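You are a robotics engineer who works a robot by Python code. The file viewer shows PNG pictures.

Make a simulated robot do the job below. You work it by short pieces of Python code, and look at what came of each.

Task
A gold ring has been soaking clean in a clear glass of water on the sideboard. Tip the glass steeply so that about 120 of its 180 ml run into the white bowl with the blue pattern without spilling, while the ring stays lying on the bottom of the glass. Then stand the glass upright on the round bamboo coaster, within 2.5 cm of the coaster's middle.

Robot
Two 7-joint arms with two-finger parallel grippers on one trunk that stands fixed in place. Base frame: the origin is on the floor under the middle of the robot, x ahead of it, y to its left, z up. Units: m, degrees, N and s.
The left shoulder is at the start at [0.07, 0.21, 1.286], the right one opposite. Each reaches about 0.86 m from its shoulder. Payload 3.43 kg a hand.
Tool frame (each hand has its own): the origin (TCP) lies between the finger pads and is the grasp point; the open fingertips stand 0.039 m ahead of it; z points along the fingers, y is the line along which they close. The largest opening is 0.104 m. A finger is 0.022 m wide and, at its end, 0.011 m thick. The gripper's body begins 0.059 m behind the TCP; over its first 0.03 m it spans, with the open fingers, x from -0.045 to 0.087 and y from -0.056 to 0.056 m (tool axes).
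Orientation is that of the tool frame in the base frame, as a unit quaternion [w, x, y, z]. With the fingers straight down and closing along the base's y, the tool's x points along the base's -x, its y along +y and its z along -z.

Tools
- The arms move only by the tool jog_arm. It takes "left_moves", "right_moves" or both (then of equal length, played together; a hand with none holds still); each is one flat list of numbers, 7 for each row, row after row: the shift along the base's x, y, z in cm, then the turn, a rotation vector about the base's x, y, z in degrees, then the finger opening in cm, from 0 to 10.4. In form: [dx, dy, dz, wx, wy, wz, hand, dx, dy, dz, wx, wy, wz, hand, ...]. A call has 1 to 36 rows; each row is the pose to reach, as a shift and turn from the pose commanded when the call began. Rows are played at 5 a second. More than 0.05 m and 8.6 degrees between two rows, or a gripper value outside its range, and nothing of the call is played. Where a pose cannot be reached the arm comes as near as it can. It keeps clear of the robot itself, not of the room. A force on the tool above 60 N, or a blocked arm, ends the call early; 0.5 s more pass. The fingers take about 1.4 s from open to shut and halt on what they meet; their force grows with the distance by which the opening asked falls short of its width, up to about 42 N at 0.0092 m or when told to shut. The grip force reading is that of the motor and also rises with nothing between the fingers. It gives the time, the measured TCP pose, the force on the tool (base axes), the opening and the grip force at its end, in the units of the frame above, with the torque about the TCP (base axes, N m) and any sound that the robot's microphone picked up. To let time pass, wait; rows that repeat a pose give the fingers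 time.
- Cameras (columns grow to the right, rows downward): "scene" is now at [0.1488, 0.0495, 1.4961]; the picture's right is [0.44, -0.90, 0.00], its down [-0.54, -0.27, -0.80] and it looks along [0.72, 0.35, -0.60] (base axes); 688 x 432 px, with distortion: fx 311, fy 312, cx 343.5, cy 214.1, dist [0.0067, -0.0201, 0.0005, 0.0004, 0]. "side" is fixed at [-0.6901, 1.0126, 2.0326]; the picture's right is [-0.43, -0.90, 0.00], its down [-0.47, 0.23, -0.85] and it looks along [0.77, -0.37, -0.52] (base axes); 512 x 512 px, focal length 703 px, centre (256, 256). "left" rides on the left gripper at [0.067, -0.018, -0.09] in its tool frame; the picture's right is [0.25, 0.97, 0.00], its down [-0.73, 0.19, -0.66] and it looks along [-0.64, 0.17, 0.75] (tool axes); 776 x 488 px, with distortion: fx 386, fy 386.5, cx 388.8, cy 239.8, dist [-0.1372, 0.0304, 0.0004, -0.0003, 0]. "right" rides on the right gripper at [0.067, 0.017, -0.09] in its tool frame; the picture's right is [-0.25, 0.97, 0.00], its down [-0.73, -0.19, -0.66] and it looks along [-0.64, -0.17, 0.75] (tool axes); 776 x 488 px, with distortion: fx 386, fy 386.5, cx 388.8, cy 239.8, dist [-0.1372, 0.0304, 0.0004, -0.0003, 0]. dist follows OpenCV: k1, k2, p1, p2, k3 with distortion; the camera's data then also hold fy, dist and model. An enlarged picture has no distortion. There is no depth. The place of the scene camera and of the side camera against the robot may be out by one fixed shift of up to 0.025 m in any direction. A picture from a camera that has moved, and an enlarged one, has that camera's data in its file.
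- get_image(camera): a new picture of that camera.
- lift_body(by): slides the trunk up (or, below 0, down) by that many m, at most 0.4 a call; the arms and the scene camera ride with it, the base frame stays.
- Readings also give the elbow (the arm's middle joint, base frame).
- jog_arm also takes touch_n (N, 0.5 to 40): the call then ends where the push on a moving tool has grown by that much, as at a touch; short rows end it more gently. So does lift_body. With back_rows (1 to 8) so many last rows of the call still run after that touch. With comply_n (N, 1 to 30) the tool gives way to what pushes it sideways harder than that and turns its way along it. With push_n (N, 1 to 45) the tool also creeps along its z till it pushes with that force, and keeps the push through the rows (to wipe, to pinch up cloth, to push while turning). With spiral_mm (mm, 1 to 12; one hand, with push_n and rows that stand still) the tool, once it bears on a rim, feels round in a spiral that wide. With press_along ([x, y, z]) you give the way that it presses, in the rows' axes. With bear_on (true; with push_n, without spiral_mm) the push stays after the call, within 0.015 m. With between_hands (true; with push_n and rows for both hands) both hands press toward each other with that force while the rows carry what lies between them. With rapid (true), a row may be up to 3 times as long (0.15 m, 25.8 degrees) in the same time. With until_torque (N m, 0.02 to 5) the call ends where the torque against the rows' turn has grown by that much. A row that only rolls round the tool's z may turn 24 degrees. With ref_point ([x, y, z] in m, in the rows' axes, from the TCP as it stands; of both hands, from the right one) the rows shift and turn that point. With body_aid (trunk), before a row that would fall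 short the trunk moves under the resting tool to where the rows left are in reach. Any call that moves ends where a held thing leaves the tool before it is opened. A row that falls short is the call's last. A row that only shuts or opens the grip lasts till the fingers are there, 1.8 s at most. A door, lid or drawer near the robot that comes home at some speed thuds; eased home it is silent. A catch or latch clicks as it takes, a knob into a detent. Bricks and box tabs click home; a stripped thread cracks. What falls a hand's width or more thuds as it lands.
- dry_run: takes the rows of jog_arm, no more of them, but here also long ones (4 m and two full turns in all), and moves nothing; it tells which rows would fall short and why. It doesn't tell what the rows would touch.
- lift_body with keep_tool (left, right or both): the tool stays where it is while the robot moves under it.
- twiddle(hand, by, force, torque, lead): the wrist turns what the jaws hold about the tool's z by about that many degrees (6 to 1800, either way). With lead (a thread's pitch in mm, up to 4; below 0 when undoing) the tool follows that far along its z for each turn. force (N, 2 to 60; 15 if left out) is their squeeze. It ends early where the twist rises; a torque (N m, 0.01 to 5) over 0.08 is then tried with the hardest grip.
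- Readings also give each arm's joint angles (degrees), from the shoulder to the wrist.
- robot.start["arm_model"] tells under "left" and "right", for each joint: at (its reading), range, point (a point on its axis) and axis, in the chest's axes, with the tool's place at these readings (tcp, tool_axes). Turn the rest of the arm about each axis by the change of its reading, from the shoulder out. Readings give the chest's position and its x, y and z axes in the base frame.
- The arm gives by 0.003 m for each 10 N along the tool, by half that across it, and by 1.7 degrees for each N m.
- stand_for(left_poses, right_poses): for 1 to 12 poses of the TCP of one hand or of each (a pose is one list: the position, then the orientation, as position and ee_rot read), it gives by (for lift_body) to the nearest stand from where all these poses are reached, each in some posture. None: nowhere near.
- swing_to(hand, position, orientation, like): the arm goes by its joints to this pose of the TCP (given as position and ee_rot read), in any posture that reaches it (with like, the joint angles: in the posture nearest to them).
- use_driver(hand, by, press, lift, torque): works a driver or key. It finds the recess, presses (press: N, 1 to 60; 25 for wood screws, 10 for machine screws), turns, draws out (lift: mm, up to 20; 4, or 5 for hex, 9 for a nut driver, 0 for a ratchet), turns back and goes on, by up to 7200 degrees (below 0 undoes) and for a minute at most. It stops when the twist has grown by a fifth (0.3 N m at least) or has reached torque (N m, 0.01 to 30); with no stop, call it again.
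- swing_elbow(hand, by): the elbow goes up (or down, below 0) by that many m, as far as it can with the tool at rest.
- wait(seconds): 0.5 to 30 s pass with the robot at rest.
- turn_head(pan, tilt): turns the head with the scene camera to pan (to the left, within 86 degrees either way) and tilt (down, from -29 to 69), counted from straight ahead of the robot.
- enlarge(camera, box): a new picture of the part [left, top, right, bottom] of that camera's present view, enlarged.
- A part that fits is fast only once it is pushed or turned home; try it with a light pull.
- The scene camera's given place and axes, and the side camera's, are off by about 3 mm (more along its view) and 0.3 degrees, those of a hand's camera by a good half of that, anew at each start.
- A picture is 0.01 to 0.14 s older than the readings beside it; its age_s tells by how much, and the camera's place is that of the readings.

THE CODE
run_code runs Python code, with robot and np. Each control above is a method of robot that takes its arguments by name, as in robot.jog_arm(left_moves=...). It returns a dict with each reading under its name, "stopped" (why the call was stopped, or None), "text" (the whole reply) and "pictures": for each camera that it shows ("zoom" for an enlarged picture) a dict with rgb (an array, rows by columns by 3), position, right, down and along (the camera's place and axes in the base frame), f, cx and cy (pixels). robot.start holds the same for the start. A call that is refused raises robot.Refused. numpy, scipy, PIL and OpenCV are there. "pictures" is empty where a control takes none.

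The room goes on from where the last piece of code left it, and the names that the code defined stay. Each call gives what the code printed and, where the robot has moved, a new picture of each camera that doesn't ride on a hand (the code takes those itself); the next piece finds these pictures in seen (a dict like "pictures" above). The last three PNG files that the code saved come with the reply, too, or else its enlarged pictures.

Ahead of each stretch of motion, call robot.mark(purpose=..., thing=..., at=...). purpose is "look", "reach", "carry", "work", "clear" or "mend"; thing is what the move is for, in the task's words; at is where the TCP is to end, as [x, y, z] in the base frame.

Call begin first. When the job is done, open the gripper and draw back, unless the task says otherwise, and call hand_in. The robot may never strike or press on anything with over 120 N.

Request:
begin()

```text
The code runs in /workdir/runs/start0.
t: 0.0
left_position: [0.2362, 0.2953, 1.358]
left_ee_rot: [-0.002, 0.0, 1.0, -0.001]
left_wrist_force: [0.7, 1.0, -0.6]
left_ft_torque: [-0.02, 0.01, 0.01]
left_width: 0.1041
left_grasp_force: 0.1
left_joint angles: [17.6, 143.4, 31.2, 130.9, -75.9, 70.1, 148.4]
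left_elbow: [0.0056, 0.4095, 1.5728]
right_position: [0.3769, 0.0249, 1.3751]
right_ee_rot: [0.0, 0.0, 1.0, -0.001]
right_wrist_force: [0.0, 0.2, 0.3]
right_ft_torque: [-0.04, 0.01, 0.0]
right_width: 0.104
right_grasp_force: 0.1
right_joint angles: [151.8, 0.7, -102.7, 87.2, -83.7, 62.2, 172.7]
right_elbow: [0.2425, -0.1818, 1.5969]
trunk travel left (down, up): [-0.781, 0.159]
chest position: [0.0025, 0.0005, 1.286]
chest axes: [[1.0, 0.0, -0.002], [0.0, 1.0, -0.0014], [0.002, 0.0014, 1.0]]
head pan, tilt: [26.3, 37.0]
at 0 s; pictures: scene, side
```

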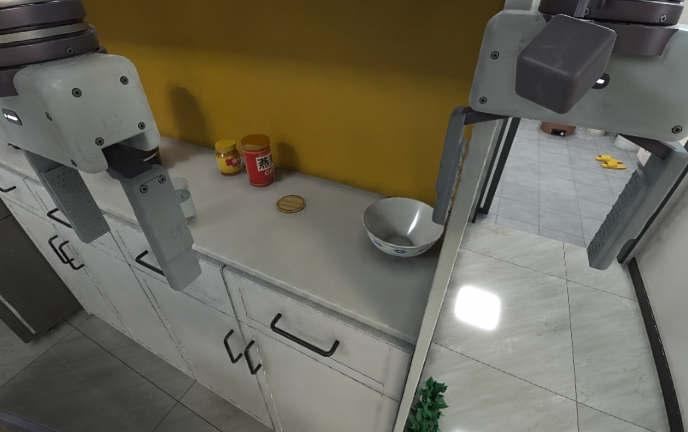

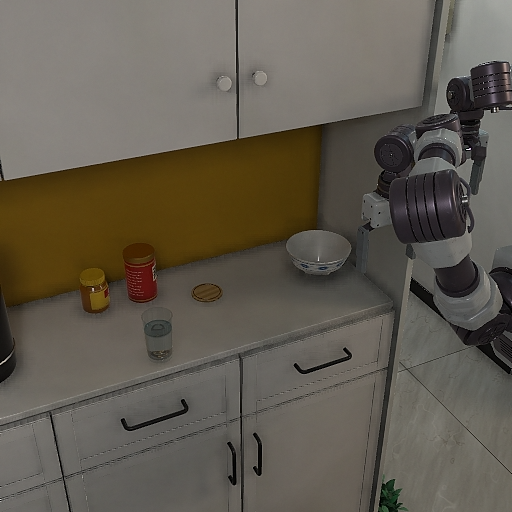

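```python
import cv2, json
from PIL import Image
print(robot.start.keys())
for k,v in robot.start['pictures'].items():
    print(k,{a:(b if a!='rgb' else b.shape) for a,b in v.items()})
print(robot.start['arm_model'])
def save(p,name):
    Image.fromarray(np.asarray(p['rgb']).astype(np.uint8)).save(name)
z1=robot.enlarge(camera='side',box=[115,290,205,380]); 
print(z1['text'])
z1=z1['pictures']['zoom'];save(z1,'z1.png')
print({a:(b if a!='rgb' else b.shape) for a,b in z1.items()})
l=robot.get_image(camera='left')['pictures']['left'];save(l,'l.png')
r=robot.get_image(camera='right')['pictures']['right'];save(r,'r.png')
```

```text
dict_keys(['stopped', 'text', 't', 'left_position', 'left_ee_rot', 'left_wrist_force', 'left_ft_torque', 'left_width', 'left_grasp_force', 'left_joint angles', 'left_elbow', 'right_position', 'right_ee_rot', 'right_wrist_force', 'right_ft_torque', 'right_width', 'right_grasp_force', 'right_joint angles', 'right_elbow', 'trunk travel left (down, up)', 'chest position', 'chest axes', 'head pan, tilt', 'pictures', 'arm_model'])
scene {'position': array([0.1488, 0.0495, 1.4961]), 'right': array([ 4.429e-01, -8.966e-01,  4.000e-04]), 'down': array([-0.5407, -0.2675, -0.7976]), 'along': array([ 0.7152,  0.353 , -0.6032]), 'f': 311.0, 'cx': 343.5, 'cy': 214.1, 'fy': 312.0, 'dist': array([ 0.0067, -0.0201,  0.0005,  0.0004,  0.    ]), 'model': 'radial', 'age_s': 0.023, 'rgb': (432, 688, 3)}
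right {'position': array([0.3091, 0.0422, 1.465 ]), 'right': array([ 0.2543,  0.9671, -0.0014]), 'down': array([ 0.729 , -0.1907,  0.6574]), 'along': array([ 0.6355, -0.1682, -0.7535]), 'f': 386.0, 'cx': 388.8, 'cy': 239.8, 'fy': 386.5, 'dist': array([-0.1372,  0.0304,  0.0004, -0.0003,  0.    ]), 'model': 'radial', 'age_s': 0.028, 'rgb': (488, 776, 3)}
left {'position': array([0.1692, 0.278 , 1.4471]), 'right': array([-0.2516,  0.9679, -0.0025]), 'down': array([0.7296, 0.1913, 0.6566]), 'along': array([ 0.6359,  0.1633, -0.7542]), 'f': 386.0, 'cx': 388.8, 'cy': 239.8, 'fy': 386.5, 'dist': array([-0.1372,  0.0304,  0.0004, -0.0003,  0.    ]), 'model': 'radial', 'age_s': 0.045, 'rgb': (488, 776, 3)}
side {'position': array([-0.6901,  1.0126,  2.0326]), 'right': array([-0.4329, -0.9014,  0.    ]), 'down': array([-0.4723,  0.2268, -0.8518]), 'along': array([ 0.7678, -0.3687, -0.5239]), 'f': 703.4, 'cx': 256.0, 'cy': 256.0, 'age_s': 0.02, 'rgb': (512, 512, 3)}
{'left': {'at': [17.59, 143.36, 31.24, 130.92, -75.87, 70.06, 148.39], 'range': [[-66.0, 170.0], [-23.0, 147.0], [-147.0, 147.0], [2.0, 144.0], [-84.0, 84.0], [-115.0, 115.0], [-172.0, 172.0]], 'point': [[0.0675, 0.137, 0.0006], [0.0675, 0.2077, 0.0007], [0.0415, 0.2711, 0.0822], [0.0027, 0.4066, 0.2892], [0.1685, 0.2546, 0.2993], [0.2292, 0.292, 0.2738], [0.2294, 0.2921, 0.2188]], 'axis': [[0.0, -1.0, -0.0014], [0.9526, -0.0004, 0.3041], [0.244, -0.5957, -0.7652], [0.6492, 0.6865, -0.3274], [-0.2875, -0.177, -0.9413], [-0.5243, 0.8515, 0.0], [-0.003, -0.0019, 1.0]], 'slides': [False, False, False, False, False, False, False], 'tcp': [0.2298, 0.2923, 0.0743], 'tool_axes': [[-1.0, -0.0001, -0.003], [-0.0001, 1.0, 0.0019], [0.003, 0.0019, -1.0]]}, 'right': {'at': [151.8, 0.71, -102.74, 87.22, -83.68, 62.16, 172.7], 'range':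 [[-66.0, 170.0], [-23.0, 147.0], [-147.0, 147.0], [2.0, 144.0], [-84.0, 84.0], [-115.0, 115.0], [-172.0, 172.0]], 'point': [[0.0675, -0.1407, 0.0002], [0.0675, -0.2114, 0.0001], [0.1176, -0.2128, 0.0941], [0.2407, -0.1867, 0.3106], [0.3044, 0.0287, 0.3265], [0.3709, 0.0203, 0.2913], [0.3711, 0.0204, 0.2363]], 'axis': [[0.0, -1.0, -0.0014], [0.8822, 0.0007, -0.4708], [0.4708, -0.0136, 0.8821], [-0.8592, 0.2199, 0.462], [0.4605, -0.0609, 0.8856], [0.1268, 0.9919, 0.0023], [0.003, 0.0019, -1.0]], 'slides': [False, False, False, False, False, False, False], 'tcp': [0.3715, 0.0207, 0.0918], 'tool_axes': [[-1.0, -0.0002, -0.003], [-0.0002, 1.0, 0.0019], [0.003, 0.0019, -1.0]]}}
5.69 times; it has an f, cx and cy of its own
{'position': array([-0.6901,  1.0126,  2.0326]), 'right': array([-0.4329, -0.9014,  0.    ]), 'down': array([-0.4723,  0.2268, -0.8518]), 'along': array([ 0.7678, -0.3687, -0.5239]), 'f': 4001.3, 'cx': 802.1, 'cy': -193.4, 'age_s': 0.02, 'rgb': (512, 512, 3)}
at 0 s; pictures: z1.png, l.png, r.png
```

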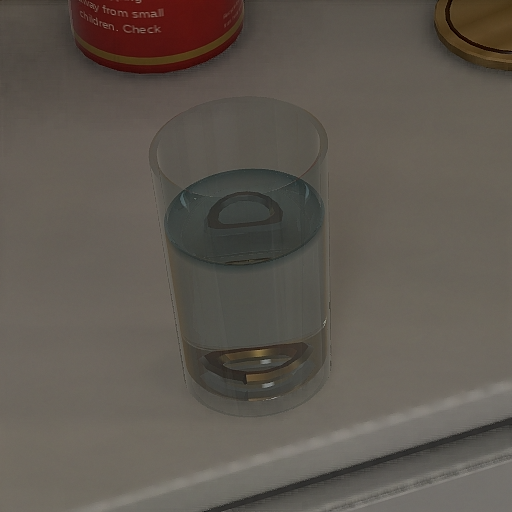

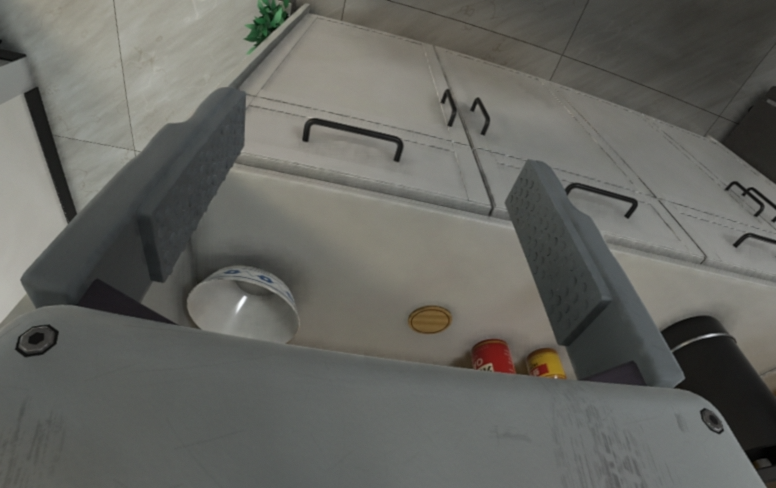

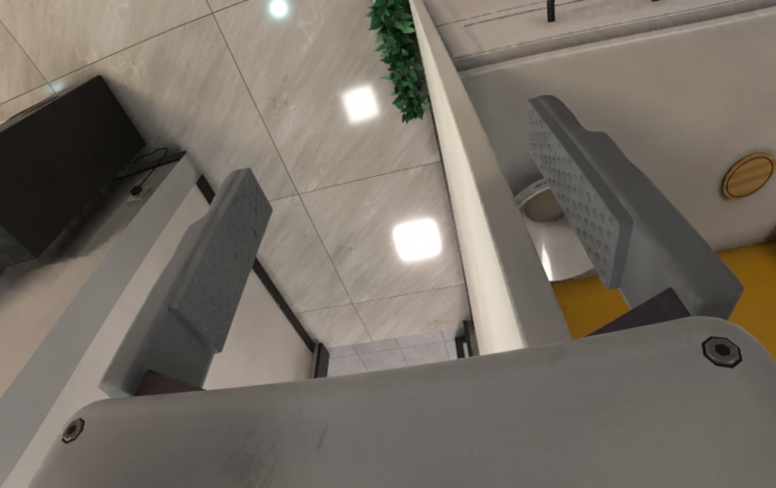

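```python
def zoom(cam,box,name=None):
    p=robot.enlarge(camera=cam,box=box)['pictures']['zoom']
    if name: save(p,name)
    return p
def ray(p,u,v):
    f=p['f'];fy=p.get('fy',f)
    if 'dist' in p and p['dist'] is not None:
        K=np.array([[f,0,p['cx']],[0,fy,p['cy']],[0,0,1]])
        x,y=cv2.undistortPoints(np.array([[[u,v]]],float),K,np.array(p['dist']))[0,0]
    else:
        x=(u-p['cx'])/f;y=(v-p['cy'])/fy
    d=np.array(p['right'])*x+np.array(p['down'])*y+np.array(p['along'])
    return np.array(p['position']),d/np.linalg.norm(d)
def proj(p,X):
    X=np.atleast_2d(X)-np.array(p['position'])
    c=np.stack([X@np.array(p['right']),X@np.array(p['down']),X@np.array(p['along'])],1)
    f=p['f'];fy=p.get('fy',f)
    K=np.array([[f,0,p['cx']],[0,fy,p['cy']],[0,0,1]])
    d=np.array(p['dist']) if 'dist' in p and p['dist'] is not None else np.zeros(5)
    return cv2.projectPoints(c,np.zeros(3),np.zeros(3),K,d)[0][:,0]
def tri(rs):
    A=np.zeros((3,3));b=np.zeros(3)
    for o,d in rs:
        M=np.eye(3)-np.outer(d,d);A+=M;b+=M@o
    X=np.linalg.solve(A,b)
    return X,[np.linalg.norm(np.cross(X-o,d)) for o,d in rs]
def onz(p,u,v,z):
    o,d=ray(p,u,v);return o+d*(z-o[2])/d[2]
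S=robot.start['pictures']
sc1=zoom('scene',[150,160,265,232],'a.png')
sc2=zoom('scene',[240,170,355,242],'b.png')
sc3=zoom('scene',[345,188,465,263],'c.png')
print(sc1['rgb'].shape)
```

```text
(433, 688, 3)
at 0 s; pictures: a.png, b.png, c.png
```

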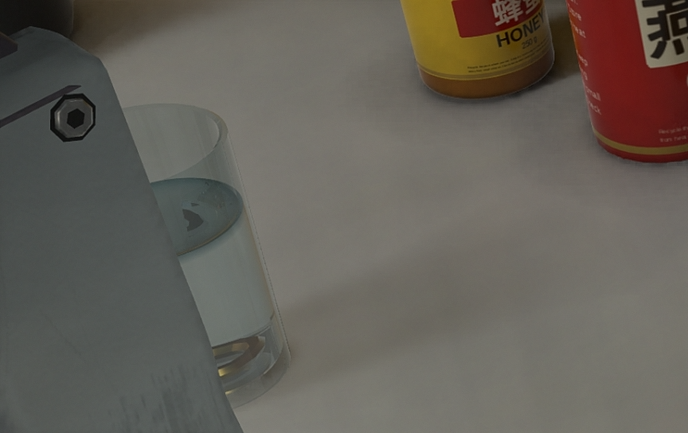

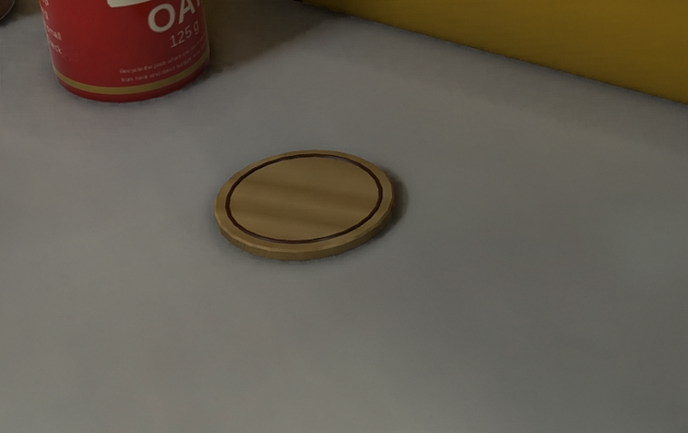

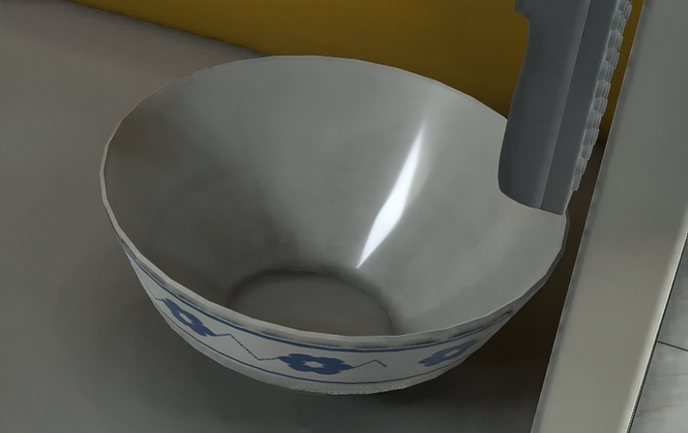

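```python
sd2=zoom('side',[165,250,255,340],'a.png')
sd3=zoom('side',[272,207,362,297],'b.png')
l2=zoom('left',[365,280,495,362],'c.png')
```

```text
at 0 s; pictures: a.png, b.png, c.png
```

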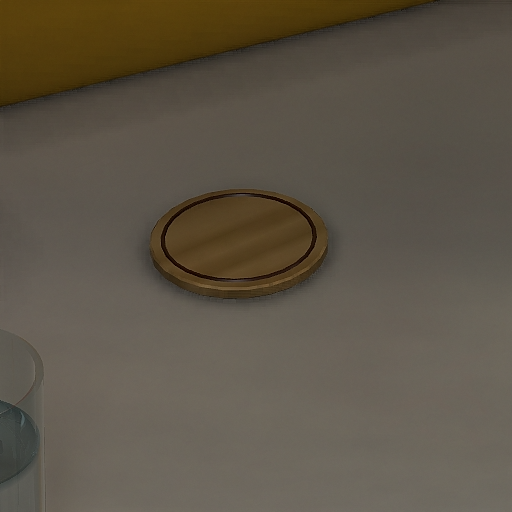

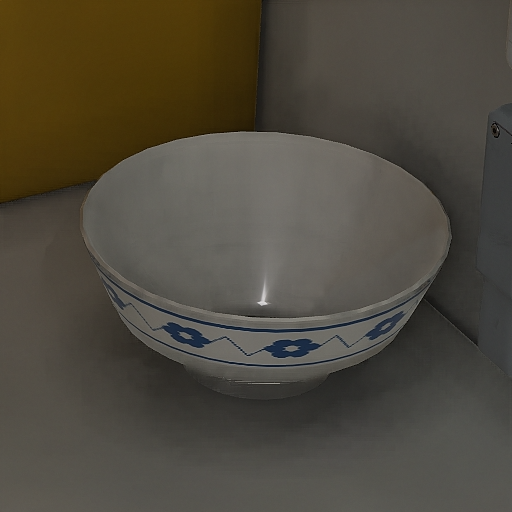

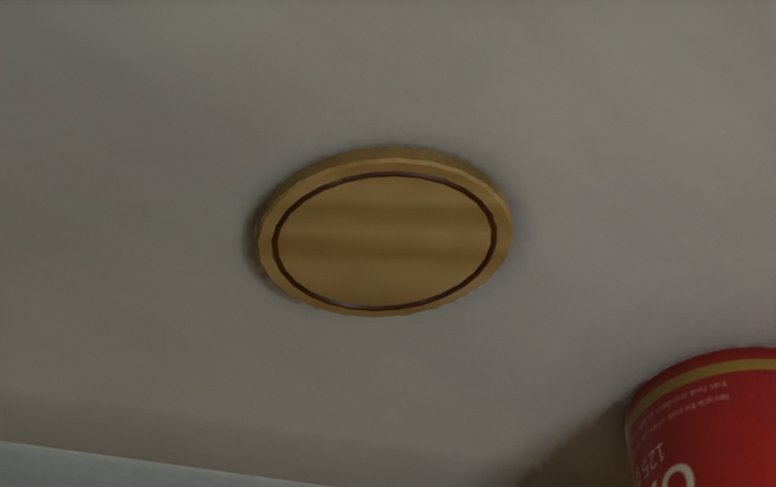

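```python
r2=zoom('right',[676,140,776,215],'a.png')
l3=zoom('left',[175,255,320,346],'b.png')
r3=zoom('right',[480,165,680,291],'c.png')
print(r2['rgb'].shape)
c_sc=ray(sc2,304.5,198.5);c_sd=ray(sd2,238.5,237.5);c_l=ray(l2,384.5,241)
print(tri([c_sc,c_sd]),tri([c_sc,c_l]),tri([c_sd,c_l]))
```

```text
(487, 776, 3)
(array([0.70422031, 0.48263231, 1.01139189]), [np.float64(0.0004664654718414947), np.float64(0.00046646547184147794)]) (array([0.73840971, 0.50826342, 0.98571998]), [np.float64(0.0026842946944226538), np.float64(0.0026842946944225033)]) (array([0.6897347 , 0.48881408, 1.02480117]), [np.float64(0.002725635934671008), np.float64(0.0027256359346713925)])
at 0 s; pictures: a.png, b.png, c.png
```

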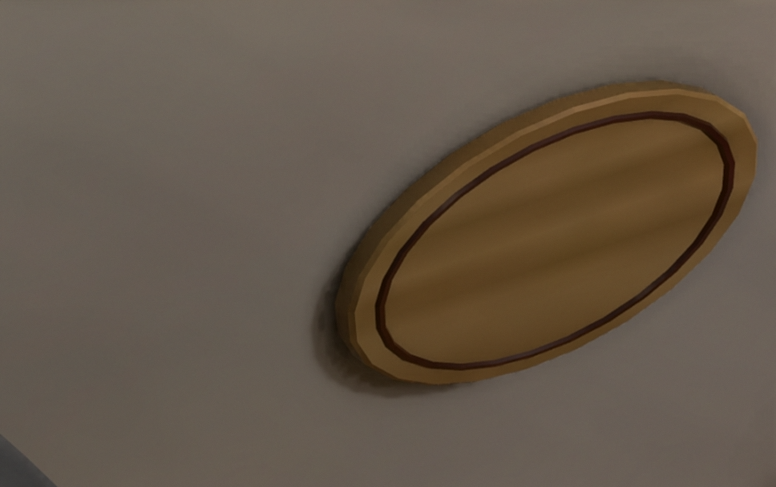

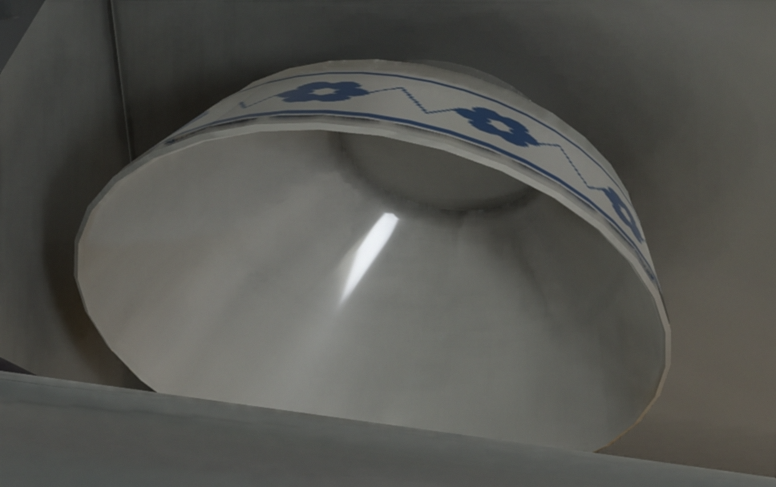

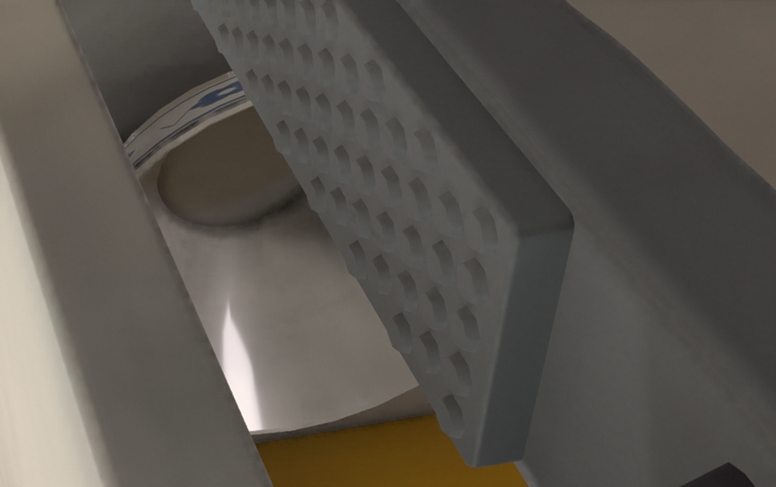

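```python
from scipy.optimize import least_squares
from scipy.spatial.transform import Rotation as Rot
def ringpts(p,c0,ax):
    # dark ring: radial search of darkest px
    g=np.asarray(p['rgb']).astype(float)[:,:,1]
    g=cv2.GaussianBlur(g,(0,0),1.0)
    pts=[]
    X=onz(p,*c0,1.0)
    for a in np.linspace(0,2*np.pi,60,endpoint=False):
        rs=np.linspace(ax*0.88,ax*1.12,60)
        uv=proj(p,X+np.outer(rs,[np.cos(a),np.sin(a),0]))
        v=cv2.remap(g.astype(np.float32),uv[:,0].astype(np.float32)[None],uv[:,1].astype(np.float32)[None],cv2.INTER_LINEAR)[0]
        pts.append(uv[np.argmin(v)])
    return np.array(pts)
print(np.linalg.norm(onz(sc2,228,205,1.0)-onz(sc2,381,190,1.0))/2)
obs={'sc':(sc2,ringpts(sc2,(304.5,198.5),0.034)),'sd':(sd2,ringpts(sd2,(238.5,237.5),0.034)),'l':(l2,ringpts(l2,(384.5,241),0.034)),'r':(r2,ringpts(r2,(555,241),0.034))}
ims=[]
for k,(p,pts) in obs.items():
    P=np.array([onz(p,*q,1.0) for q in pts])
    s=least_squares(lambda x:np.linalg.norm(P[:,:2]-x[:2],axis=1)-x[2],[*P[:,:2].mean(0),0.034],loss='soft_l1',f_scale=0.0003)
    print(k,s.x,np.std(s.fun))
    obs[k]=(p,pts,np.array([*s.x[:2],1.0]),s.x[2])
def rr(k):
    p=obs[k][0];o=np.array(p['position']);d=obs[k][2]-o;return o,d/np.linalg.norm(d)
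print(tri([rr('l'),rr('r')]),tri([rr('sc'),rr('sd')]))
```

```text
0.03519748364239793
sc [0.71905985 0.49415309 0.03512095] 0.00023916310103620127
sd [0.71992445 0.47664388 0.03440689] 0.0003106263672665385
l [0.72610511 0.50257501 0.03585666] 0.0002853924801057474
r [0.71940188 0.51574027 0.03581544] 0.0003343052651573703
(array([0.69820554, 0.4914194 , 1.02315809]), [np.float64(0.0006365275355351533), np.float64(0.0006365275355349645)]) (array([0.70421953, 0.48279322, 1.01218255]), [np.float64(0.0005523796986454903), np.float64(0.0005523796986454218)])
at 0 s; pictures: none, as the robot has not moved
```

```python
SH=np.array([0.69820554, 0.4914194 , 1.02315809])-np.array([0.70421953, 0.48279322, 1.01218255])
def fix(p):
    q=dict(p);q['position']=np.array(p['position'])+SH;return q
def fitcirc(views,x0,fixz=None):
    def res(x):
        out=[]
        z=x[2] if fixz is None else fixz
        for p,pts in views:
            P=np.array([onz(p,*q,z) for q in pts])
            out+=list(np.linalg.norm(P[:,:2]-x[:2],axis=1)-x[3])
        return np.array(out)
    s=least_squares(res,x0);return s.x,np.std(s.fun)
b_sc=[(100,175),(108,140),(140,100),(200,70),(290,55),(380,64),(450,87),(500,115),(568,235),(550,280),(500,315),(420,340),(350,344),(260,330),(180,294),(120,235)]
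b_sd=[(80,220),(95,183),(140,151),(200,134),(260,131),(330,140),(400,168),(440,203),(451,237),(437,275),(390,306),(330,322),(270,326),(200,316),(130,288),(92,253)]
b_l=[(74,265),(88,207),(135,163),(210,132),(290,119),(400,123),(500,153),(590,203),(650,280),(671,345),(660,395),(620,440),(150,387),(100,335)]
print('bowl',fitcirc([(fix(sc3),b_sc),(fix(sd3),b_sd),(l3,b_l)],[0.7,0.2,1.1,0.09]))
print('bowl',fitcirc([(fix(sc3),b_sc),(fix(sd3),b_sd)],[0.7,0.2,1.1,0.09]))
print('bowl',fitcirc([(fix(sc3),b_sc),(l3,b_l)],[0.7,0.2,1.1,0.09]))
def enh(p,name,scale=2,lo=30,hi=120):
    a=np.asarray(p['rgb']).astype(float)
    a=np.clip((a-lo)/(hi-lo),0,1)*255
    a=cv2.resize(a,None,fx=scale,fy=scale,interpolation=cv2.INTER_CUBIC)
    Image.fromarray(np.clip(a,0,255).astype(np.uint8)).save(name)
def avgzoom(cam,box,n=6):
    ps=[zoom(cam,box) for i in range(n)]
    q=dict(ps[0]);q['rgb']=np.mean([np.asarray(p['rgb']).astype(float) for p in ps],0);return q
g_sd=avgzoom('side',[115,290,205,380]);enh(g_sd,'a.png',2,40,100)
g_sc=avgzoom('scene',[150,160,265,232]);enh(g_sc,'b.png',2,40,120)
```

```text
bowl (array([0.67712547, 0.17869731, 1.08831696, 0.08741441]), np.float64(0.0014258217578277646))
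bowl (array([0.67659821, 0.17836412, 1.08824811, 0.08751005]), np.float64(0.00103734059609124))
bowl (array([0.67951014, 0.17881994, 1.08723313, 0.0878639 ]), np.float64(0.0012034509541559426))
at 0 s; pictures: a.png, b.png
```

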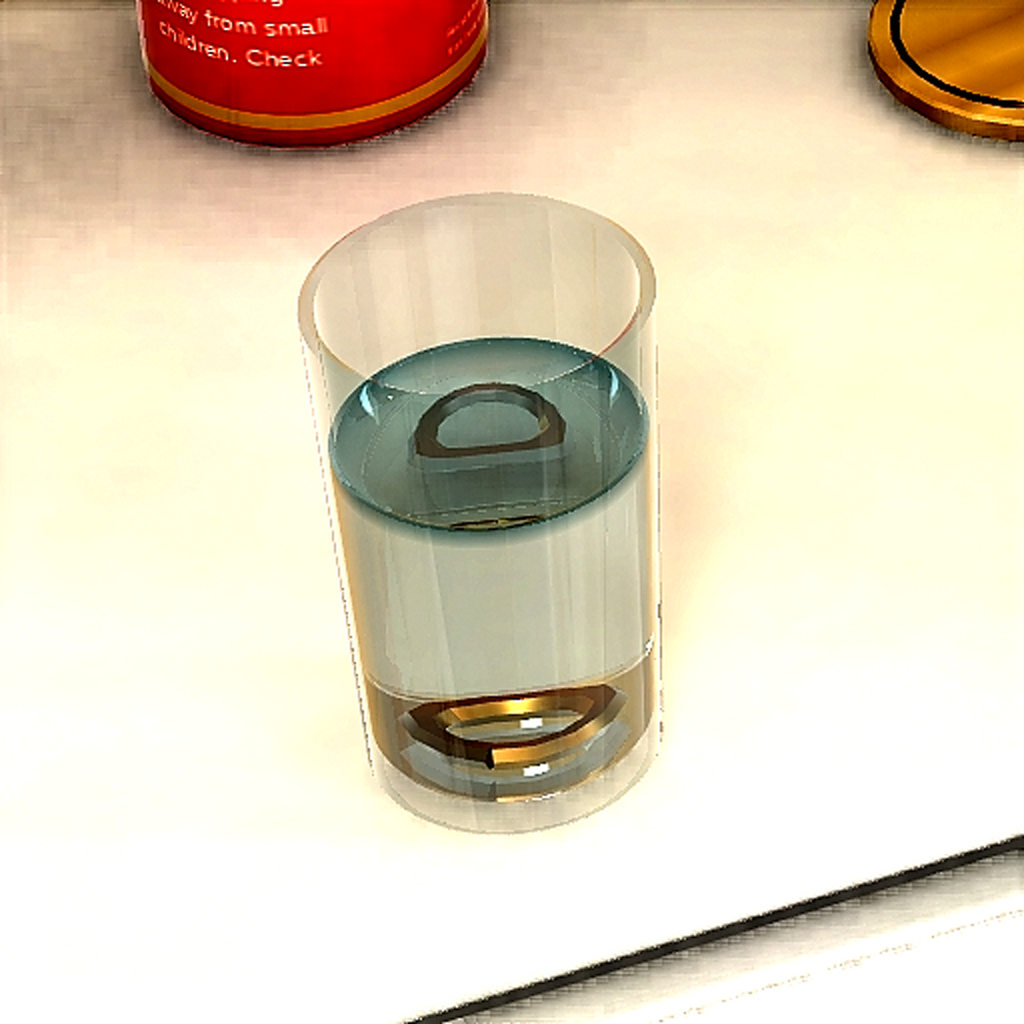

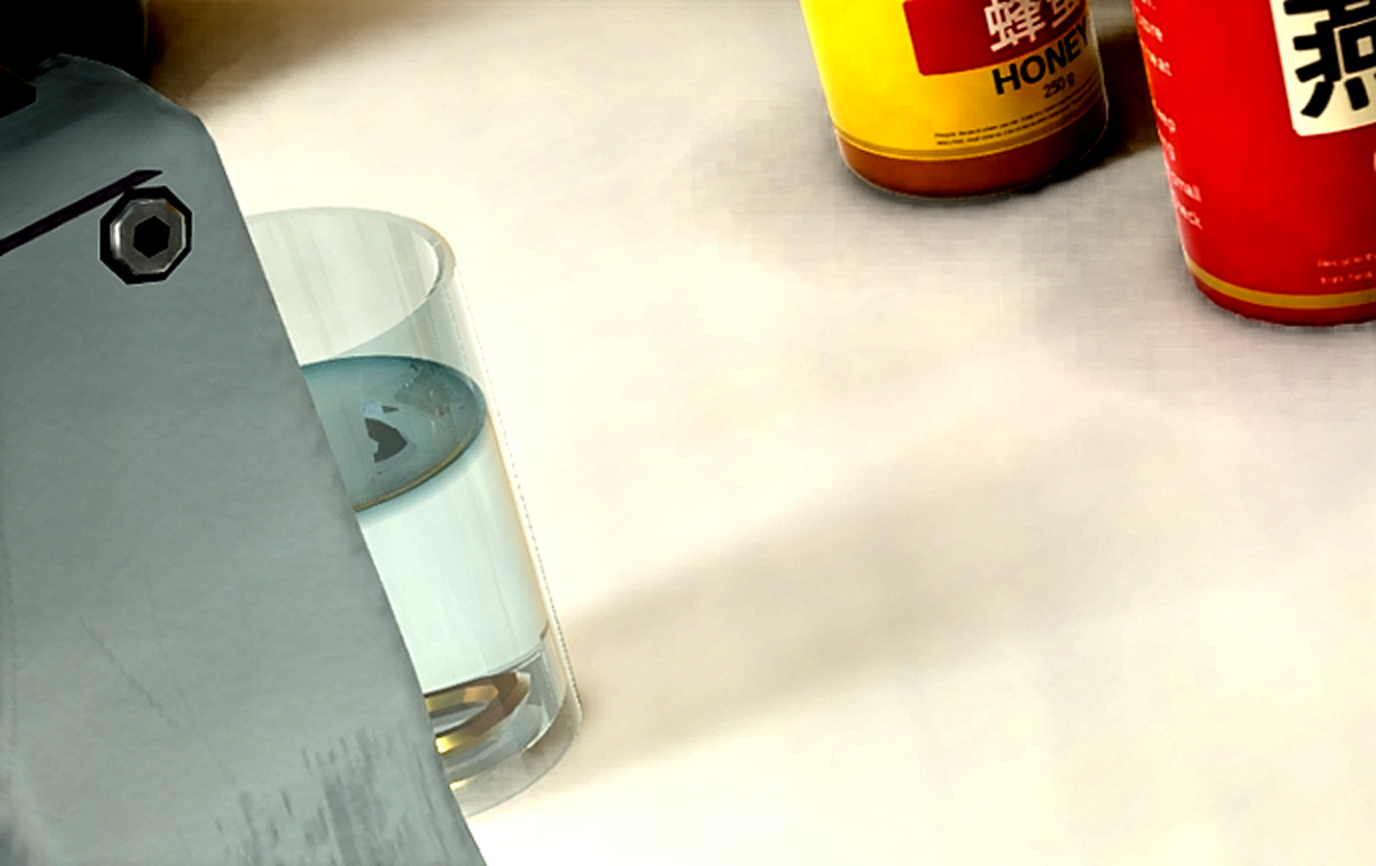

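```python
h=lambda L:[((u+0.5)/2-0.5,(v+0.5)/2-0.5) for u,v in L]
rim_sd=h([(298,305),(312,265),(360,226),(420,201),(495,192),(560,200),(620,227),(650,262),(656,290),(305,338)])
rim_sc=h([(250,216),(310,207),(380,210),(430,228),(455,262)])
rimi_sd=h([(314,305),(328,268),(640,285),(628,252),(600,228),(630,320),(590,360),(325,340),(360,372),(500,396),(495,201)])
rimi_sc=h([(440,265),(425,240),(425,298),(380,335),(340,355)])
wat_sd=h([(329,445),(350,395),(420,351),(495,337),(560,343),(620,372),(648,420),(630,470),(580,510),(490,532),(410,522),(350,490)])
wat_sc=h([(305,366),(370,355),(430,360),(470,380),(486,410),(470,447),(420,485),(358,510)])
bot_sd=h([(374,775),(400,803),(450,827),(505,833),(570,825),(630,795),(660,755)])
bot_sc=h([(468,815),(520,795),(560,765),(581,725)])
for n,a,b in [('rim',rim_sd,rim_sc),('rimi',rimi_sd,rimi_sc),('wat',wat_sd,wat_sc),('bot',bot_sd,bot_sc)]:
    print(n,fitcirc([(fix(g_sd),a),(fix(g_sc),b)],[0.53,0.66,1.1,0.03]))
sd=fix(S['side']);sc=fix(S['scene'])
zt=1.016
for n,p,q in [('front',sd,(0,421)),('front',sd,(240,349)),('front corner',sd,(393,304)),('front',sc,(225,260)),('front corner',sc,(416,341)),('back',sd,(10,306)),('back corner',sd,(318,232)),('back',sc,(350,186)),('red',sd,(143,294)),('honey',sd,(96,306)),('black',sd,(15,365))]:
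    print(n,onz(p,*q,zt))
a=zoom('side',[256,0,512,256],'a.png');b=zoom('side',[0,100,300,400],'b.png')
```

```text
rim (array([0.51246045, 0.68122833, 1.13100738, 0.03405102]), np.float64(0.0016744163424315304))
rimi (array([0.54993451, 0.67084273, 1.10348768, 0.03264518]), np.float64(0.0057143335984646436))
wat (array([0.51202718, 0.68133403, 1.09799121, 0.03134214]), np.float64(0.0014291855717910593))
bot (array([0.50359205, 0.54873352, 1.6581498 , 0.82746538]), np.float64(0.00284911370769318))
front [0.46045932 1.03906402 1.016     ]
front [0.45848159 0.50752    1.016     ]
front corner [0.4536849  0.08764568 1.016     ]
front [0.46105563 0.5046724  1.016     ]
front corner [0.45990846 0.07700518 1.016     ]
back [0.86098917 0.95558957 1.016     ]
back corner [0.8525231  0.07452533 1.016     ]
back [0.85733724 0.38932004 1.016     ]
red [0.76763595 0.63963519 1.016     ]
honey [0.76793176 0.76182207 1.016     ]
black [0.62448625 0.98250484 1.016     ]
at 0 s; pictures: a.png, b.png
```

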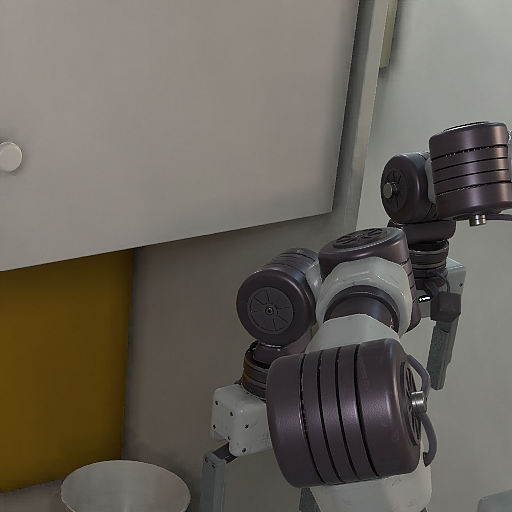

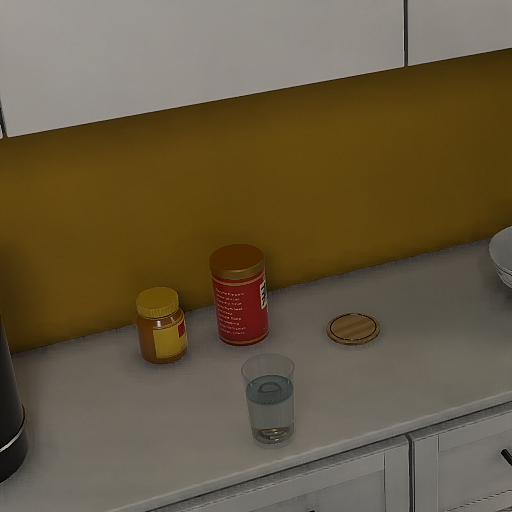

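```python
o,d=ray(sd,421,106);print('upper corner',o+d*(0.08-o[1])/d[1])
AM=robot.start['arm_model']['left']
q0=np.array(AM['at']);rng=np.array(AM['range'])
CH=np.array(robot.start['chest position']);CA=np.array(robot.start['chest axes']).T
def fk(q,ch=None):
    ch=CH if ch is None else ch
    R=np.eye(3);t=np.zeros(3);pts=[]
    for i in range(7):
        p=np.array(AM['point'][i]);a=np.array(AM['axis'][i]);a=a/np.linalg.norm(a)
        pts.append(ch+CA@(R@p+t))
        Ri=Rot.from_rotvec(a*np.radians(q[i]-q0[i])).as_matrix()
        t=R@(p-Ri@p)+t;R=R@Ri
    return ch+CA@(R@np.array(AM['tcp'])+t),CA@R@np.array(AM['tool_axes']).T,np.array(pts)
print(fk(q0))
def toolR(az,pitch,up=1):
    a,p=np.radians([az,pitch])
    z=np.array([np.cos(a)*np.cos(p),np.sin(a)*np.cos(p),-np.sin(p)])
    x=up*np.array([np.cos(a)*np.sin(p),np.sin(a)*np.sin(p),np.cos(p)])
    return np.stack([x,np.cross(z,x),z],1)
def quat(R):
    q=Rot.from_matrix(R).as_quat();return [float(q[3]),float(q[0]),float(q[1]),float(q[2])]
def Rq(q): return Rot.from_quat([q[1],q[2],q[3],q[0]]).as_matrix()
def ik(P,R,qi,w=1e-5,ch=None):
    def res(q):
        p,r,_=fk(q,ch)
        return np.r_[(p-P),0.2*Rot.from_matrix(r@R.T).as_rotvec(),w*(q-qi)]
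    s=least_squares(res,np.clip(qi,rng[:,0]+3.1,rng[:,1]-3.1),bounds=(rng[:,0]+3,rng[:,1]-3))
    return s.x,np.linalg.norm(s.fun[:6])
np.set_printoptions(precision=4,suppress=True,linewidth=160)
rs=np.random.RandomState(0)
def sols(P,R,n=25):
    out=[]
    for i in range(n):
        q,e=ik(np.array(P),R,rs.uniform(rng[:,0],rng[:,1]) if i else q0)
        if e<1e-3: out.append((q,fk(q)[2][3]))
    out.sort(key=lambda x:x[1][2])
    for q,e in out: print(q.round(0),e.round(3))
print('grasp');sols([0.512,0.681,1.075],toolR(35,15))
print('pour');sols([0.677,0.26,1.17],Rot.from_rotvec([np.radians(73),0,0]).as_matrix()@toolR(0,15))
```

```text
upper corner [0.4524622  0.08       1.53103368]
(array([0.2324486 , 0.29290402, 1.35943118]), array([[-1.00000600e+00, -9.62000000e-05,  1.00000000e-03],
       [-1.04200000e-04,  1.00000266e+00,  5.00000000e-04],
       [-9.99860000e-04,  5.00200000e-04, -1.00000866e+00]]), array([[0.0700012 , 0.13750084, 1.2862732 ],
       [0.0700014 , 0.20820098, 1.28627422],
       [0.0441644 , 0.27171508, 1.36773746],
       [0.0057784 , 0.40750488, 1.57462536],
       [0.1715986 , 0.25551902, 1.58460656],
       [0.2322476 , 0.29288332, 1.5589328 ],
       [0.2323376 , 0.29290632, 1.50393226]]))
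grasp
[  21.   21.   57.   94.  -33.  -47. -169.] [0.202 0.361 0.993]
[  15.   26.   51.   94.  -29.  -45. -160.] [0.171 0.385 0.994]
[ 36.  13.  73.  93. -37. -54. 169.] [0.279 0.314 1.017]
[  -6.   49.   28.   95.  -13.  -37. -127.] [0.074 0.487 1.064]
[ 69.   7. 103.  95. -23. -67. 111.] [0.393 0.278 1.152]
[ 70.   7. 104.  95. -21. -67. 108.] [0.395 0.278 1.159]
[ 79.   8. 110.  95.  -8. -69.  86.] [0.409 0.287 1.209]
[ 79.   8. 110.  95.  -7. -69.  85.] [0.409 0.288 1.212]
[-26.  78.   8.  95.   8. -36. -94.] [0.067 0.557 1.213]
[-63.  89.  31.  95.  15. -38. -82.] [0.092 0.563 1.268]
[ 47.  90. -80.  95.  16. -38. -81.] [0.094 0.563 1.271]
[ 32.  90. -66.  95.  16. -38. -81.] [0.094 0.563 1.272]
[ 32.  90. -65.  95.  16. -38. -81.] [0.094 0.563 1.272]
[  3.  91. -37.  95.  16. -38. -81.] [0.095 0.563 1.274]
[-26.  93. -11.  95.  18. -39. -77.] [0.104 0.563 1.287]
[109.  30. 132.  94.  35. -61.   3.] [0.356 0.405 1.365]
[115.  37. 138.  93.  37. -58. -11.] [0.327 0.436 1.381]
[-63. 141. -40.  93.  37. -56. -15.] [0.315 0.447 1.385]
[117.  40. 141.  93.  37. -56. -16.] [0.313 0.449 1.386]
[120.  44. 144.  93.  37. -54. -23.] [0.293 0.466 1.389]
[120.  44. 144.  93.  37. -54. -23.] [0.293 0.466 1.389]
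[120.  44. 144.  93.  37. -54. -23.] [0.293 0.466 1.389]
pour
[ 29.   1.  -7. 109.  32. -49.  87.] [0.268 0.207 0.99 ]
[ 29.  -5.  -1. 110.  28. -48.  82.] [0.267 0.176 0.991]
[ 31.  12. -21. 109.  40. -53.  97.] [0.273 0.274 1.001]
[ 31. -20.  15. 110.  17. -46.  70.] [0.27  0.094 1.014]
[ 31. -20.  15. 110.  17. -46.  70.] [0.27  0.094 1.014]
[ 31. -20.  15. 110.  17. -46.  70.] [0.27  0.094 1.014]
[ 31. -20.  15. 110.  17. -46.  70.] [0.27  0.094 1.014]
[ 41.  30. -46. 108.  51. -59. 116.] [0.293 0.369 1.059]
[ 45.  34. -54. 108.  54. -61. 122.] [0.299 0.387 1.08 ]
[ 58.  41. -75. 107.  57. -66. 136.] [0.316 0.421 1.141]
[ 60.  42. -78. 107.  57. -67. 138.] [0.318 0.424 1.148]
[  96.   44. -126.  109.   36.  -77. -169.] [0.343 0.436 1.299]
[ 106.   41. -133.  110.   11.  -78. -140.] [0.347 0.425 1.342]
[ 110.   38. -135.  110.   -9.  -78. -119.] [0.353 0.41  1.366]
[ 112.   34. -137.  110.  -26.  -77. -100.] [0.36  0.391 1.382]
[ 116.   24. -144.  108.  -50.  -74.  -67.] [0.378 0.335 1.412]
at 0 s; pictures: none, as the robot has not moved
```

```python
for z in (1.012,1.016,1.02):
    print(z,'bot',fitcirc([(fix(g_sd),bot_sd)],[0.51,0.68,z,0.03],z),fitcirc([(fix(g_sc),bot_sc)],[0.51,0.68,z,0.03],z))
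for z in (1.125,1.131):
    print(z,'rim',fitcirc([(fix(g_sd),rim_sd)],[0.51,0.68,z,0.03],z),fitcirc([(fix(g_sd),rimi_sd)],[0.51,0.68,z,0.03],z),fitcirc([(fix(g_sc),rim_sc)],[0.51,0.68,z,0.03],z))
for z in (1.092,1.098):
    print(z,'wat',fitcirc([(fix(g_sd),wat_sd)],[0.51,0.68,z,0.03],z),fitcirc([(fix(g_sc),wat_sc)],[0.51,0.68,z,0.03],z))
P0=np.array(robot.start['left_position']);R0=Rq(robot.start['left_ee_rot'])
def rows(poses,Pc,Rc):
    out=[]
    for P,R,g in poses:
        out+=list((np.array(P)-Pc)*100)+list(np.degrees(Rot.from_matrix(R@Rc.T).as_rotvec()))+[g]
    return [float(x) for x in out]
def tilt(th,az=0):
    a=np.radians(az);return Rot.from_rotvec(np.radians(th)*np.array([np.cos(a),np.sin(a),0])).as_matrix()
def Rz(a): return Rot.from_rotvec([0,0,np.radians(a)]).as_matrix()
G=np.array([0.512,0.681,1.073])
for sgn in (1,-1):
    Rg=toolR(40,15);Ppre=G-Rg[:,2]*0.12
    ps=[]
    for s in np.linspace(0,1,9)[1:]:
        az0=180*sgn
        ps.append((P0+(Ppre-P0)*s,toolR(40*s,90-75*s)@Rz(sgn*180*(1-s)),10.4))
    ps+=[(G,Rg,10.4),(G+[0,0,0.05],Rg,10.4),([0.6,0.48,1.15],toolR(20,15),10.4),([0.67,0.3,1.17],toolR(0,15),10.4)]
    for th in (25,50,65,76): ps.append(([0.677,0.26,1.17],tilt(th)@toolR(0,15),10.4))
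    ps+=[([0.67,0.3,1.17],toolR(0,15),10.4),([0.698,0.491,1.08],toolR(15,15),10.4)]
    try:
        print(sgn,robot.dry_run(left_moves=rows(ps,P0,R0)))
    except robot.Refused as e: print('ref',e)
```

```text
1.012 bot (array([0.5226, 0.6772, 1.012 , 0.0296]), np.float64(0.00028695743764053716)) (array([0.5225, 0.6878, 1.0517, 0.0249]), np.float64(7.428380220664789e-05))
1.016 bot (array([0.5179, 0.6785, 1.016 , 0.0295]), np.float64(0.00028584474192728106)) (array([0.5194, 0.6827, 0.9954, 0.0247]), np.float64(7.368362045363569e-05))
1.02 bot (array([0.5131, 0.6799, 1.02  , 0.0294]), np.float64(0.00028473204619916965)) (array([0.5164, 0.6776, 1.0149, 0.0245]), np.float64(7.308344203760585e-05))
1.125 rim (array([0.5183, 0.679 , 1.125 , 0.0341]), np.float64(0.00022632646731006554)) (array([0.5177, 0.6789, 1.125 , 0.0312]), np.float64(0.00043290313582511716)) (array([0.5193, 0.6912, 1.0837, 0.0359]), np.float64(0.00016405760345565803))
1.131 rim (array([0.5104, 0.6812, 2.5461, 0.0339]), np.float64(0.0002248481361486418)) (array([0.5097, 0.6811, 2.5461, 0.031 ]), np.float64(0.0004300754768042981)) (array([0.5134, 0.6812, 1.1418, 0.0353]), np.float64(0.0001614812922215626))
1.092 wat (array([0.5182, 0.6789, 1.0758, 0.031 ]), np.float64(0.0003547236062951601)) (array([0.5207, 0.6901, 1.0704, 0.0309]), np.float64(0.0002822859120568859))
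1.098 wat (array([0.5105, 0.681 , 1.098 , 0.0308]), np.float64(0.00035248695601406327)) (array([0.5152, 0.6809, 1.098 , 0.0305]), np.float64(0.0002782054127143265))
1 {'stopped': None, 'text': 'left hand would fall short: row 1, 2, 3, 4, 5, 6, 7, 12, 18 (row 1: joint 2, 7 at its end (1 is at the shoulder); short by 0.006 m and 4.0 degrees; another posture of the arm reaches the last pose; with body_aid the robot looks for a place from which the rows are in reach)', 'left hand would fall short': 'row 1, 2, 3, 4, 5, 6, 7, 12, 18 (row 1: joint 2, 7 at its end (1 is at the shoulder); short by 0.006 m and 4.0 degrees; another posture of the arm reaches the last pose; with body_aid the robot looks for a place from which the rows are in reach)', 'pictures': {}}
-1 {'stopped': None, 'text': 'left hand would fall short: row 4, 5, 12, 18 (row 4: joint 2, 4 at its end (1 is at the shoulder); short by 0.024 m and 9.0 degrees; another posture of the arm reaches the last pose; with body_aid the robot looks for a place from which the rows are in reach)', 'left hand would fall short': 'row 4, 5, 12, 18 (row 4: joint 2, 4 at its end (1 is at the shoulder); short by 0.024 m and 9.0 degrees; another posture of the arm reaches the last pose; with body_aid the robot looks for a place from which the rows are in reach)', 'pictures': {}}
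at 0 s; pictures: scene, side
```

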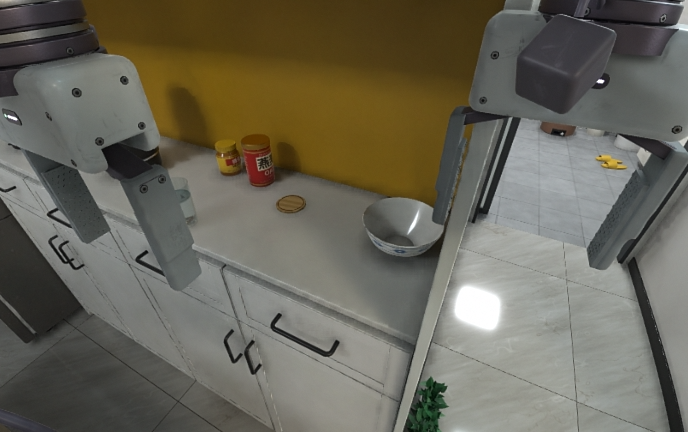

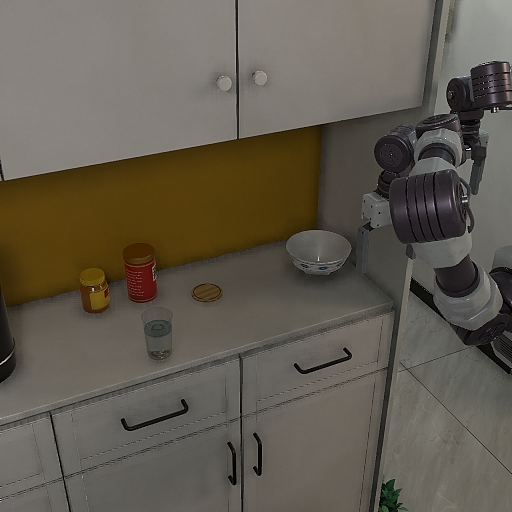

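```python
def swivel(q,ch=None):
    _,_,p=fk(q,ch);s,e,w=p[1],p[3],p[5]
    a=(w-s)/np.linalg.norm(w-s);dn=np.array([0,0,-1.]);dn=dn-a*(a@dn);dn/=np.linalg.norm(dn);lf=np.cross(a,dn)
    return np.degrees(np.arctan2((e-s)@lf,(e-s)@dn))
def ikpsi(P,R,psi,qi,ch=None):
    def res(q):
        p,r,_=fk(q,ch)
        return np.r_[(p-P),0.2*Rot.from_matrix(r@R.T).as_rotvec(),0.002*(swivel(q,ch)-psi)]
    s=least_squares(res,qi,method='lm');return s.x,np.linalg.norm(s.fun)
def margin(q): return np.min(np.minimum(q-rng[:,0],rng[:,1]-q))
keys=[('pre',G-toolR(40,15)[:,2]*0.12,toolR(40,15)),('grasp',G,toolR(40,15)),('mid',[0.6,0.48,1.15],toolR(25,15)),('up',[0.67,0.32,1.17],toolR(10,15)),('t45',[0.677,0.27,1.17],tilt(45)@toolR(0,15)),('t75',[0.677,0.26,1.17],tilt(75)@toolR(0,15)),('coast',[0.698,0.491,1.08],toolR(20,15))]
for psi in (-30,-15,0,20,50,70,85,100,115):
    q=np.array([-6,49,28,95,-13,-37,-127.]) if psi>10 else np.array([21,21,57,94,-33,-47,-169.])
    print('psi',psi)
    for n,P,R in keys:
        q,e=ikpsi(np.array(P),R,psi,q);print('  ',n,q.round(0),fk(q)[2][3].round(2),round(e,4))
```

```text
psi -30
   pre [  34.    6.   84.  122.  -70.  -64. -160.] [0.27 0.27 1.  ] 0.0
   grasp [  37.    9.   70.   95.  -23.  -53. -199.] [0.28 0.29 1.01] 0.0
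   mid [  38.   -6.   45.  113.   -5.  -68. -207.] [0.31 0.19 1.02] 0.0
   up [  39.  -15.   27.  111.   11.  -67. -218.] [0.31 0.13 1.03] 0.0
   t45 [  35.  -20.   19.  111.   17.  -57. -267.] [0.29 0.1  1.03] 0.0
   t75 [  32.  -22.   17.  110.   15.  -45. -293.] [0.27 0.09 1.02] 0.0
   coast [  42.   -2.   47.   86.  -11.  -48. -206.] [0.32 0.22 1.03] 0.0
psi -15
   pre [  23.    9.   74.  122.  -60.  -62. -154.] [0.21 0.29 0.97] 0.0
   grasp [  28.   14.   60.   95.  -22.  -50. -185.] [0.24 0.32 0.99] 0.0
   mid [  31.    3.   37.  113.  -10.  -67. -189.] [0.27 0.24 1.  ] 0.0
   up [  34.   -5.   18.  111.    4.  -68. -198.] [0.29 0.19 1.01] 0.0
   t45 [  32.   -9.    8.  111.   21.  -59. -254.] [0.28 0.16 1.  ] 0.0
   t75 [  29.  -10.    4.  110.   24.  -47. -284.] [0.27 0.15 1.  ] 0.0
   coast [  36.    6.   36.   86.  -11.  -46. -191.] [0.3  0.26 1.02] 0.0
psi 0
   pre [  12.   14.   64.  122.  -49.  -60. -147.] [0.16 0.32 0.96] 0.0
   grasp [  19.   21.   51.   96.  -19.  -48. -172.] [0.19 0.36 0.99] 0.0
   mid [  25.   13.   29.  113.  -13.  -66. -171.] [0.24 0.3  0.99] 0.0
   up [  32.    6.   10.  111.   -4.  -68. -178.] [0.28 0.25 1.  ] 0.0
   t45 [  31.    2.   -3.  111.   23.  -61. -241.] [0.28 0.22 1.  ] 0.0
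   t75 [  29.    1.   -8.  109.   32.  -49. -275.] [0.27 0.21 0.99] 0.0
   coast [  31.   14.   25.   86.  -10.  -45. -176.] [0.27 0.31 1.01] 0.0
psi 20
   pre [  -1.   24.   52.  123.  -35.  -58. -138.] [0.08 0.37 0.97] 0.0
   grasp [   9.   31.   39.   96.  -14.  -45. -155.] [0.14 0.41 1.  ] 0.0
   mid [  20.   27.   18.  113.  -16.  -65. -149.] [0.2  0.38 1.  ] 0.0
   up [  31.   21.   -1.  111.  -13.  -67. -151.] [0.27 0.33 1.02] 0.0
   t45 [  32.   17.  -17.  111.   24.  -63. -222.] [0.27 0.3  1.01] 0.0
   t75 [  32.   15.  -24.  109.   42.  -53. -262.] [0.27 0.29 1.01] 0.0
   coast [  28.   26.   10.   86.   -8.  -43. -158.] [0.24 0.37 1.02] 0.0
psi 50
   pre [ -21.   41.   39.  123.  -13.  -56. -125.] [0.   0.46 1.04] 0.0
   grasp [  -4.   49.   24.   96.   -5.  -43. -130.] [0.08 0.48 1.06] 0.0
   mid [  17.   50.    0.  113.  -16.  -63. -119.] [0.17 0.48 1.08] 0.0
   up [  38.   42.  -23.  111.  -20.  -65. -116.] [0.26 0.44 1.09] 0.0
   t45 [  41.   38.  -40.  111.   20.  -67. -189.] [0.28 0.41 1.08] 0.0
   t75 [  44.   34.  -53.  108.   54.  -60. -241.] [0.3  0.38 1.08] 0.0
   coast [  30.   45.  -16.   86.   -3.  -42. -130.] [0.22 0.45 1.08] 0.0
psi 70
   pre [ -36.   55.   34.  123.    2.  -56. -116.] [-0.02  0.51  1.12] 0.0
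   grasp [ -12.   62.   13.   96.    1.  -43. -114.] [0.07 0.52 1.12] 0.0
   mid [  23.   65.  -18.  113.  -14.  -61. -101.] [0.16 0.53 1.15] 0.0
   up [ 52.  54. -46. 111. -21. -62. -95.] [0.26 0.48 1.16] 0.0
   t45 [  56.   48.  -62.  111.   13.  -68. -164.] [0.29 0.46 1.15] 0.0
   t75 [  59.   42.  -78.  107.   59.  -66. -226.] [0.32 0.42 1.14] 0.0
   coast [  39.   56.  -40.   86.    0.  -41. -112.] [0.22 0.49 1.13] 0.0
psi 85
   pre [ -50.   65.   35.  123.   13.  -56. -109.] [-0.02  0.54  1.18] 0.0
   grasp [ -16.   72.    5.   96.    6.  -43. -101.] [0.07 0.55 1.17] 0.0
   mid [ 42.  74. -46. 113. -11. -60. -88.] [0.16 0.54 1.21] 0.0
   up [ 71.  59. -71. 111. -21. -61. -81.] [0.27 0.5  1.23] 0.0
   t45 [  72.   52.  -82.  111.    4.  -69. -143.] [0.3  0.47 1.22] 0.0
   t75 [  73.   44.  -98.  107.   59.  -70. -211.] [0.33 0.43 1.2 ] 0.0
   coast [ 54.  62. -65.  86.   3. -41. -98.] [0.23 0.51 1.18] 0.0
psi 100
   pre [ -74.   74.   45.  123.   24.  -57. -102.] [0.   0.56 1.24] 0.0
   grasp [-17.  82.  -6.  96.  11. -44. -89.] [0.08 0.56 1.23] 0.0
   mid [  89.   77. -102.  113.   -8.  -60.  -75.] [0.18 0.55 1.28] 0.0
   up [  92.   59. -101.  111.  -19.  -59.  -67.] [0.28 0.5  1.29] 0.0
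   t45 [  90.   52. -104.  111.   -5.  -69. -121.] [0.31 0.47 1.28] 0.0
   t75 [  87.   44. -117.  108.   52.  -75. -192.] [0.34 0.44 1.26] 0.0
   coast [ 74.  63. -95.  86.   5. -42. -84.] [0.25 0.51 1.23] 0.0
psi 115
   pre [-125.   80.   84.  123.   35.  -58.  -95.] [0.04 0.56 1.3 ] 0.0
   grasp [-234.   87.  199.   96.   15.  -46.  -77.] [0.11 0.56 1.28] 0.0
   mid [-237.   70.  214.  113.   -5.  -59.  -62.] [0.2  0.54 1.34] 0.0
   up [-249.   53.  234.  111.  -16.  -58.  -54.] [0.29 0.48 1.35] 0.0
   t45 [-254.   47.  237.  111.  -13.  -68. -100.] [0.33 0.45 1.34] 0.0
   t75 [-258.   42.  227.  109.   29.  -78. -160.] [0.35 0.43 1.32] 0.0
   coast [-267.   60.  236.   86.    8.  -43.  -70.] [0.27 0.5  1.28] 0.0
at 0 s; pictures: none, as the robot has not moved
```

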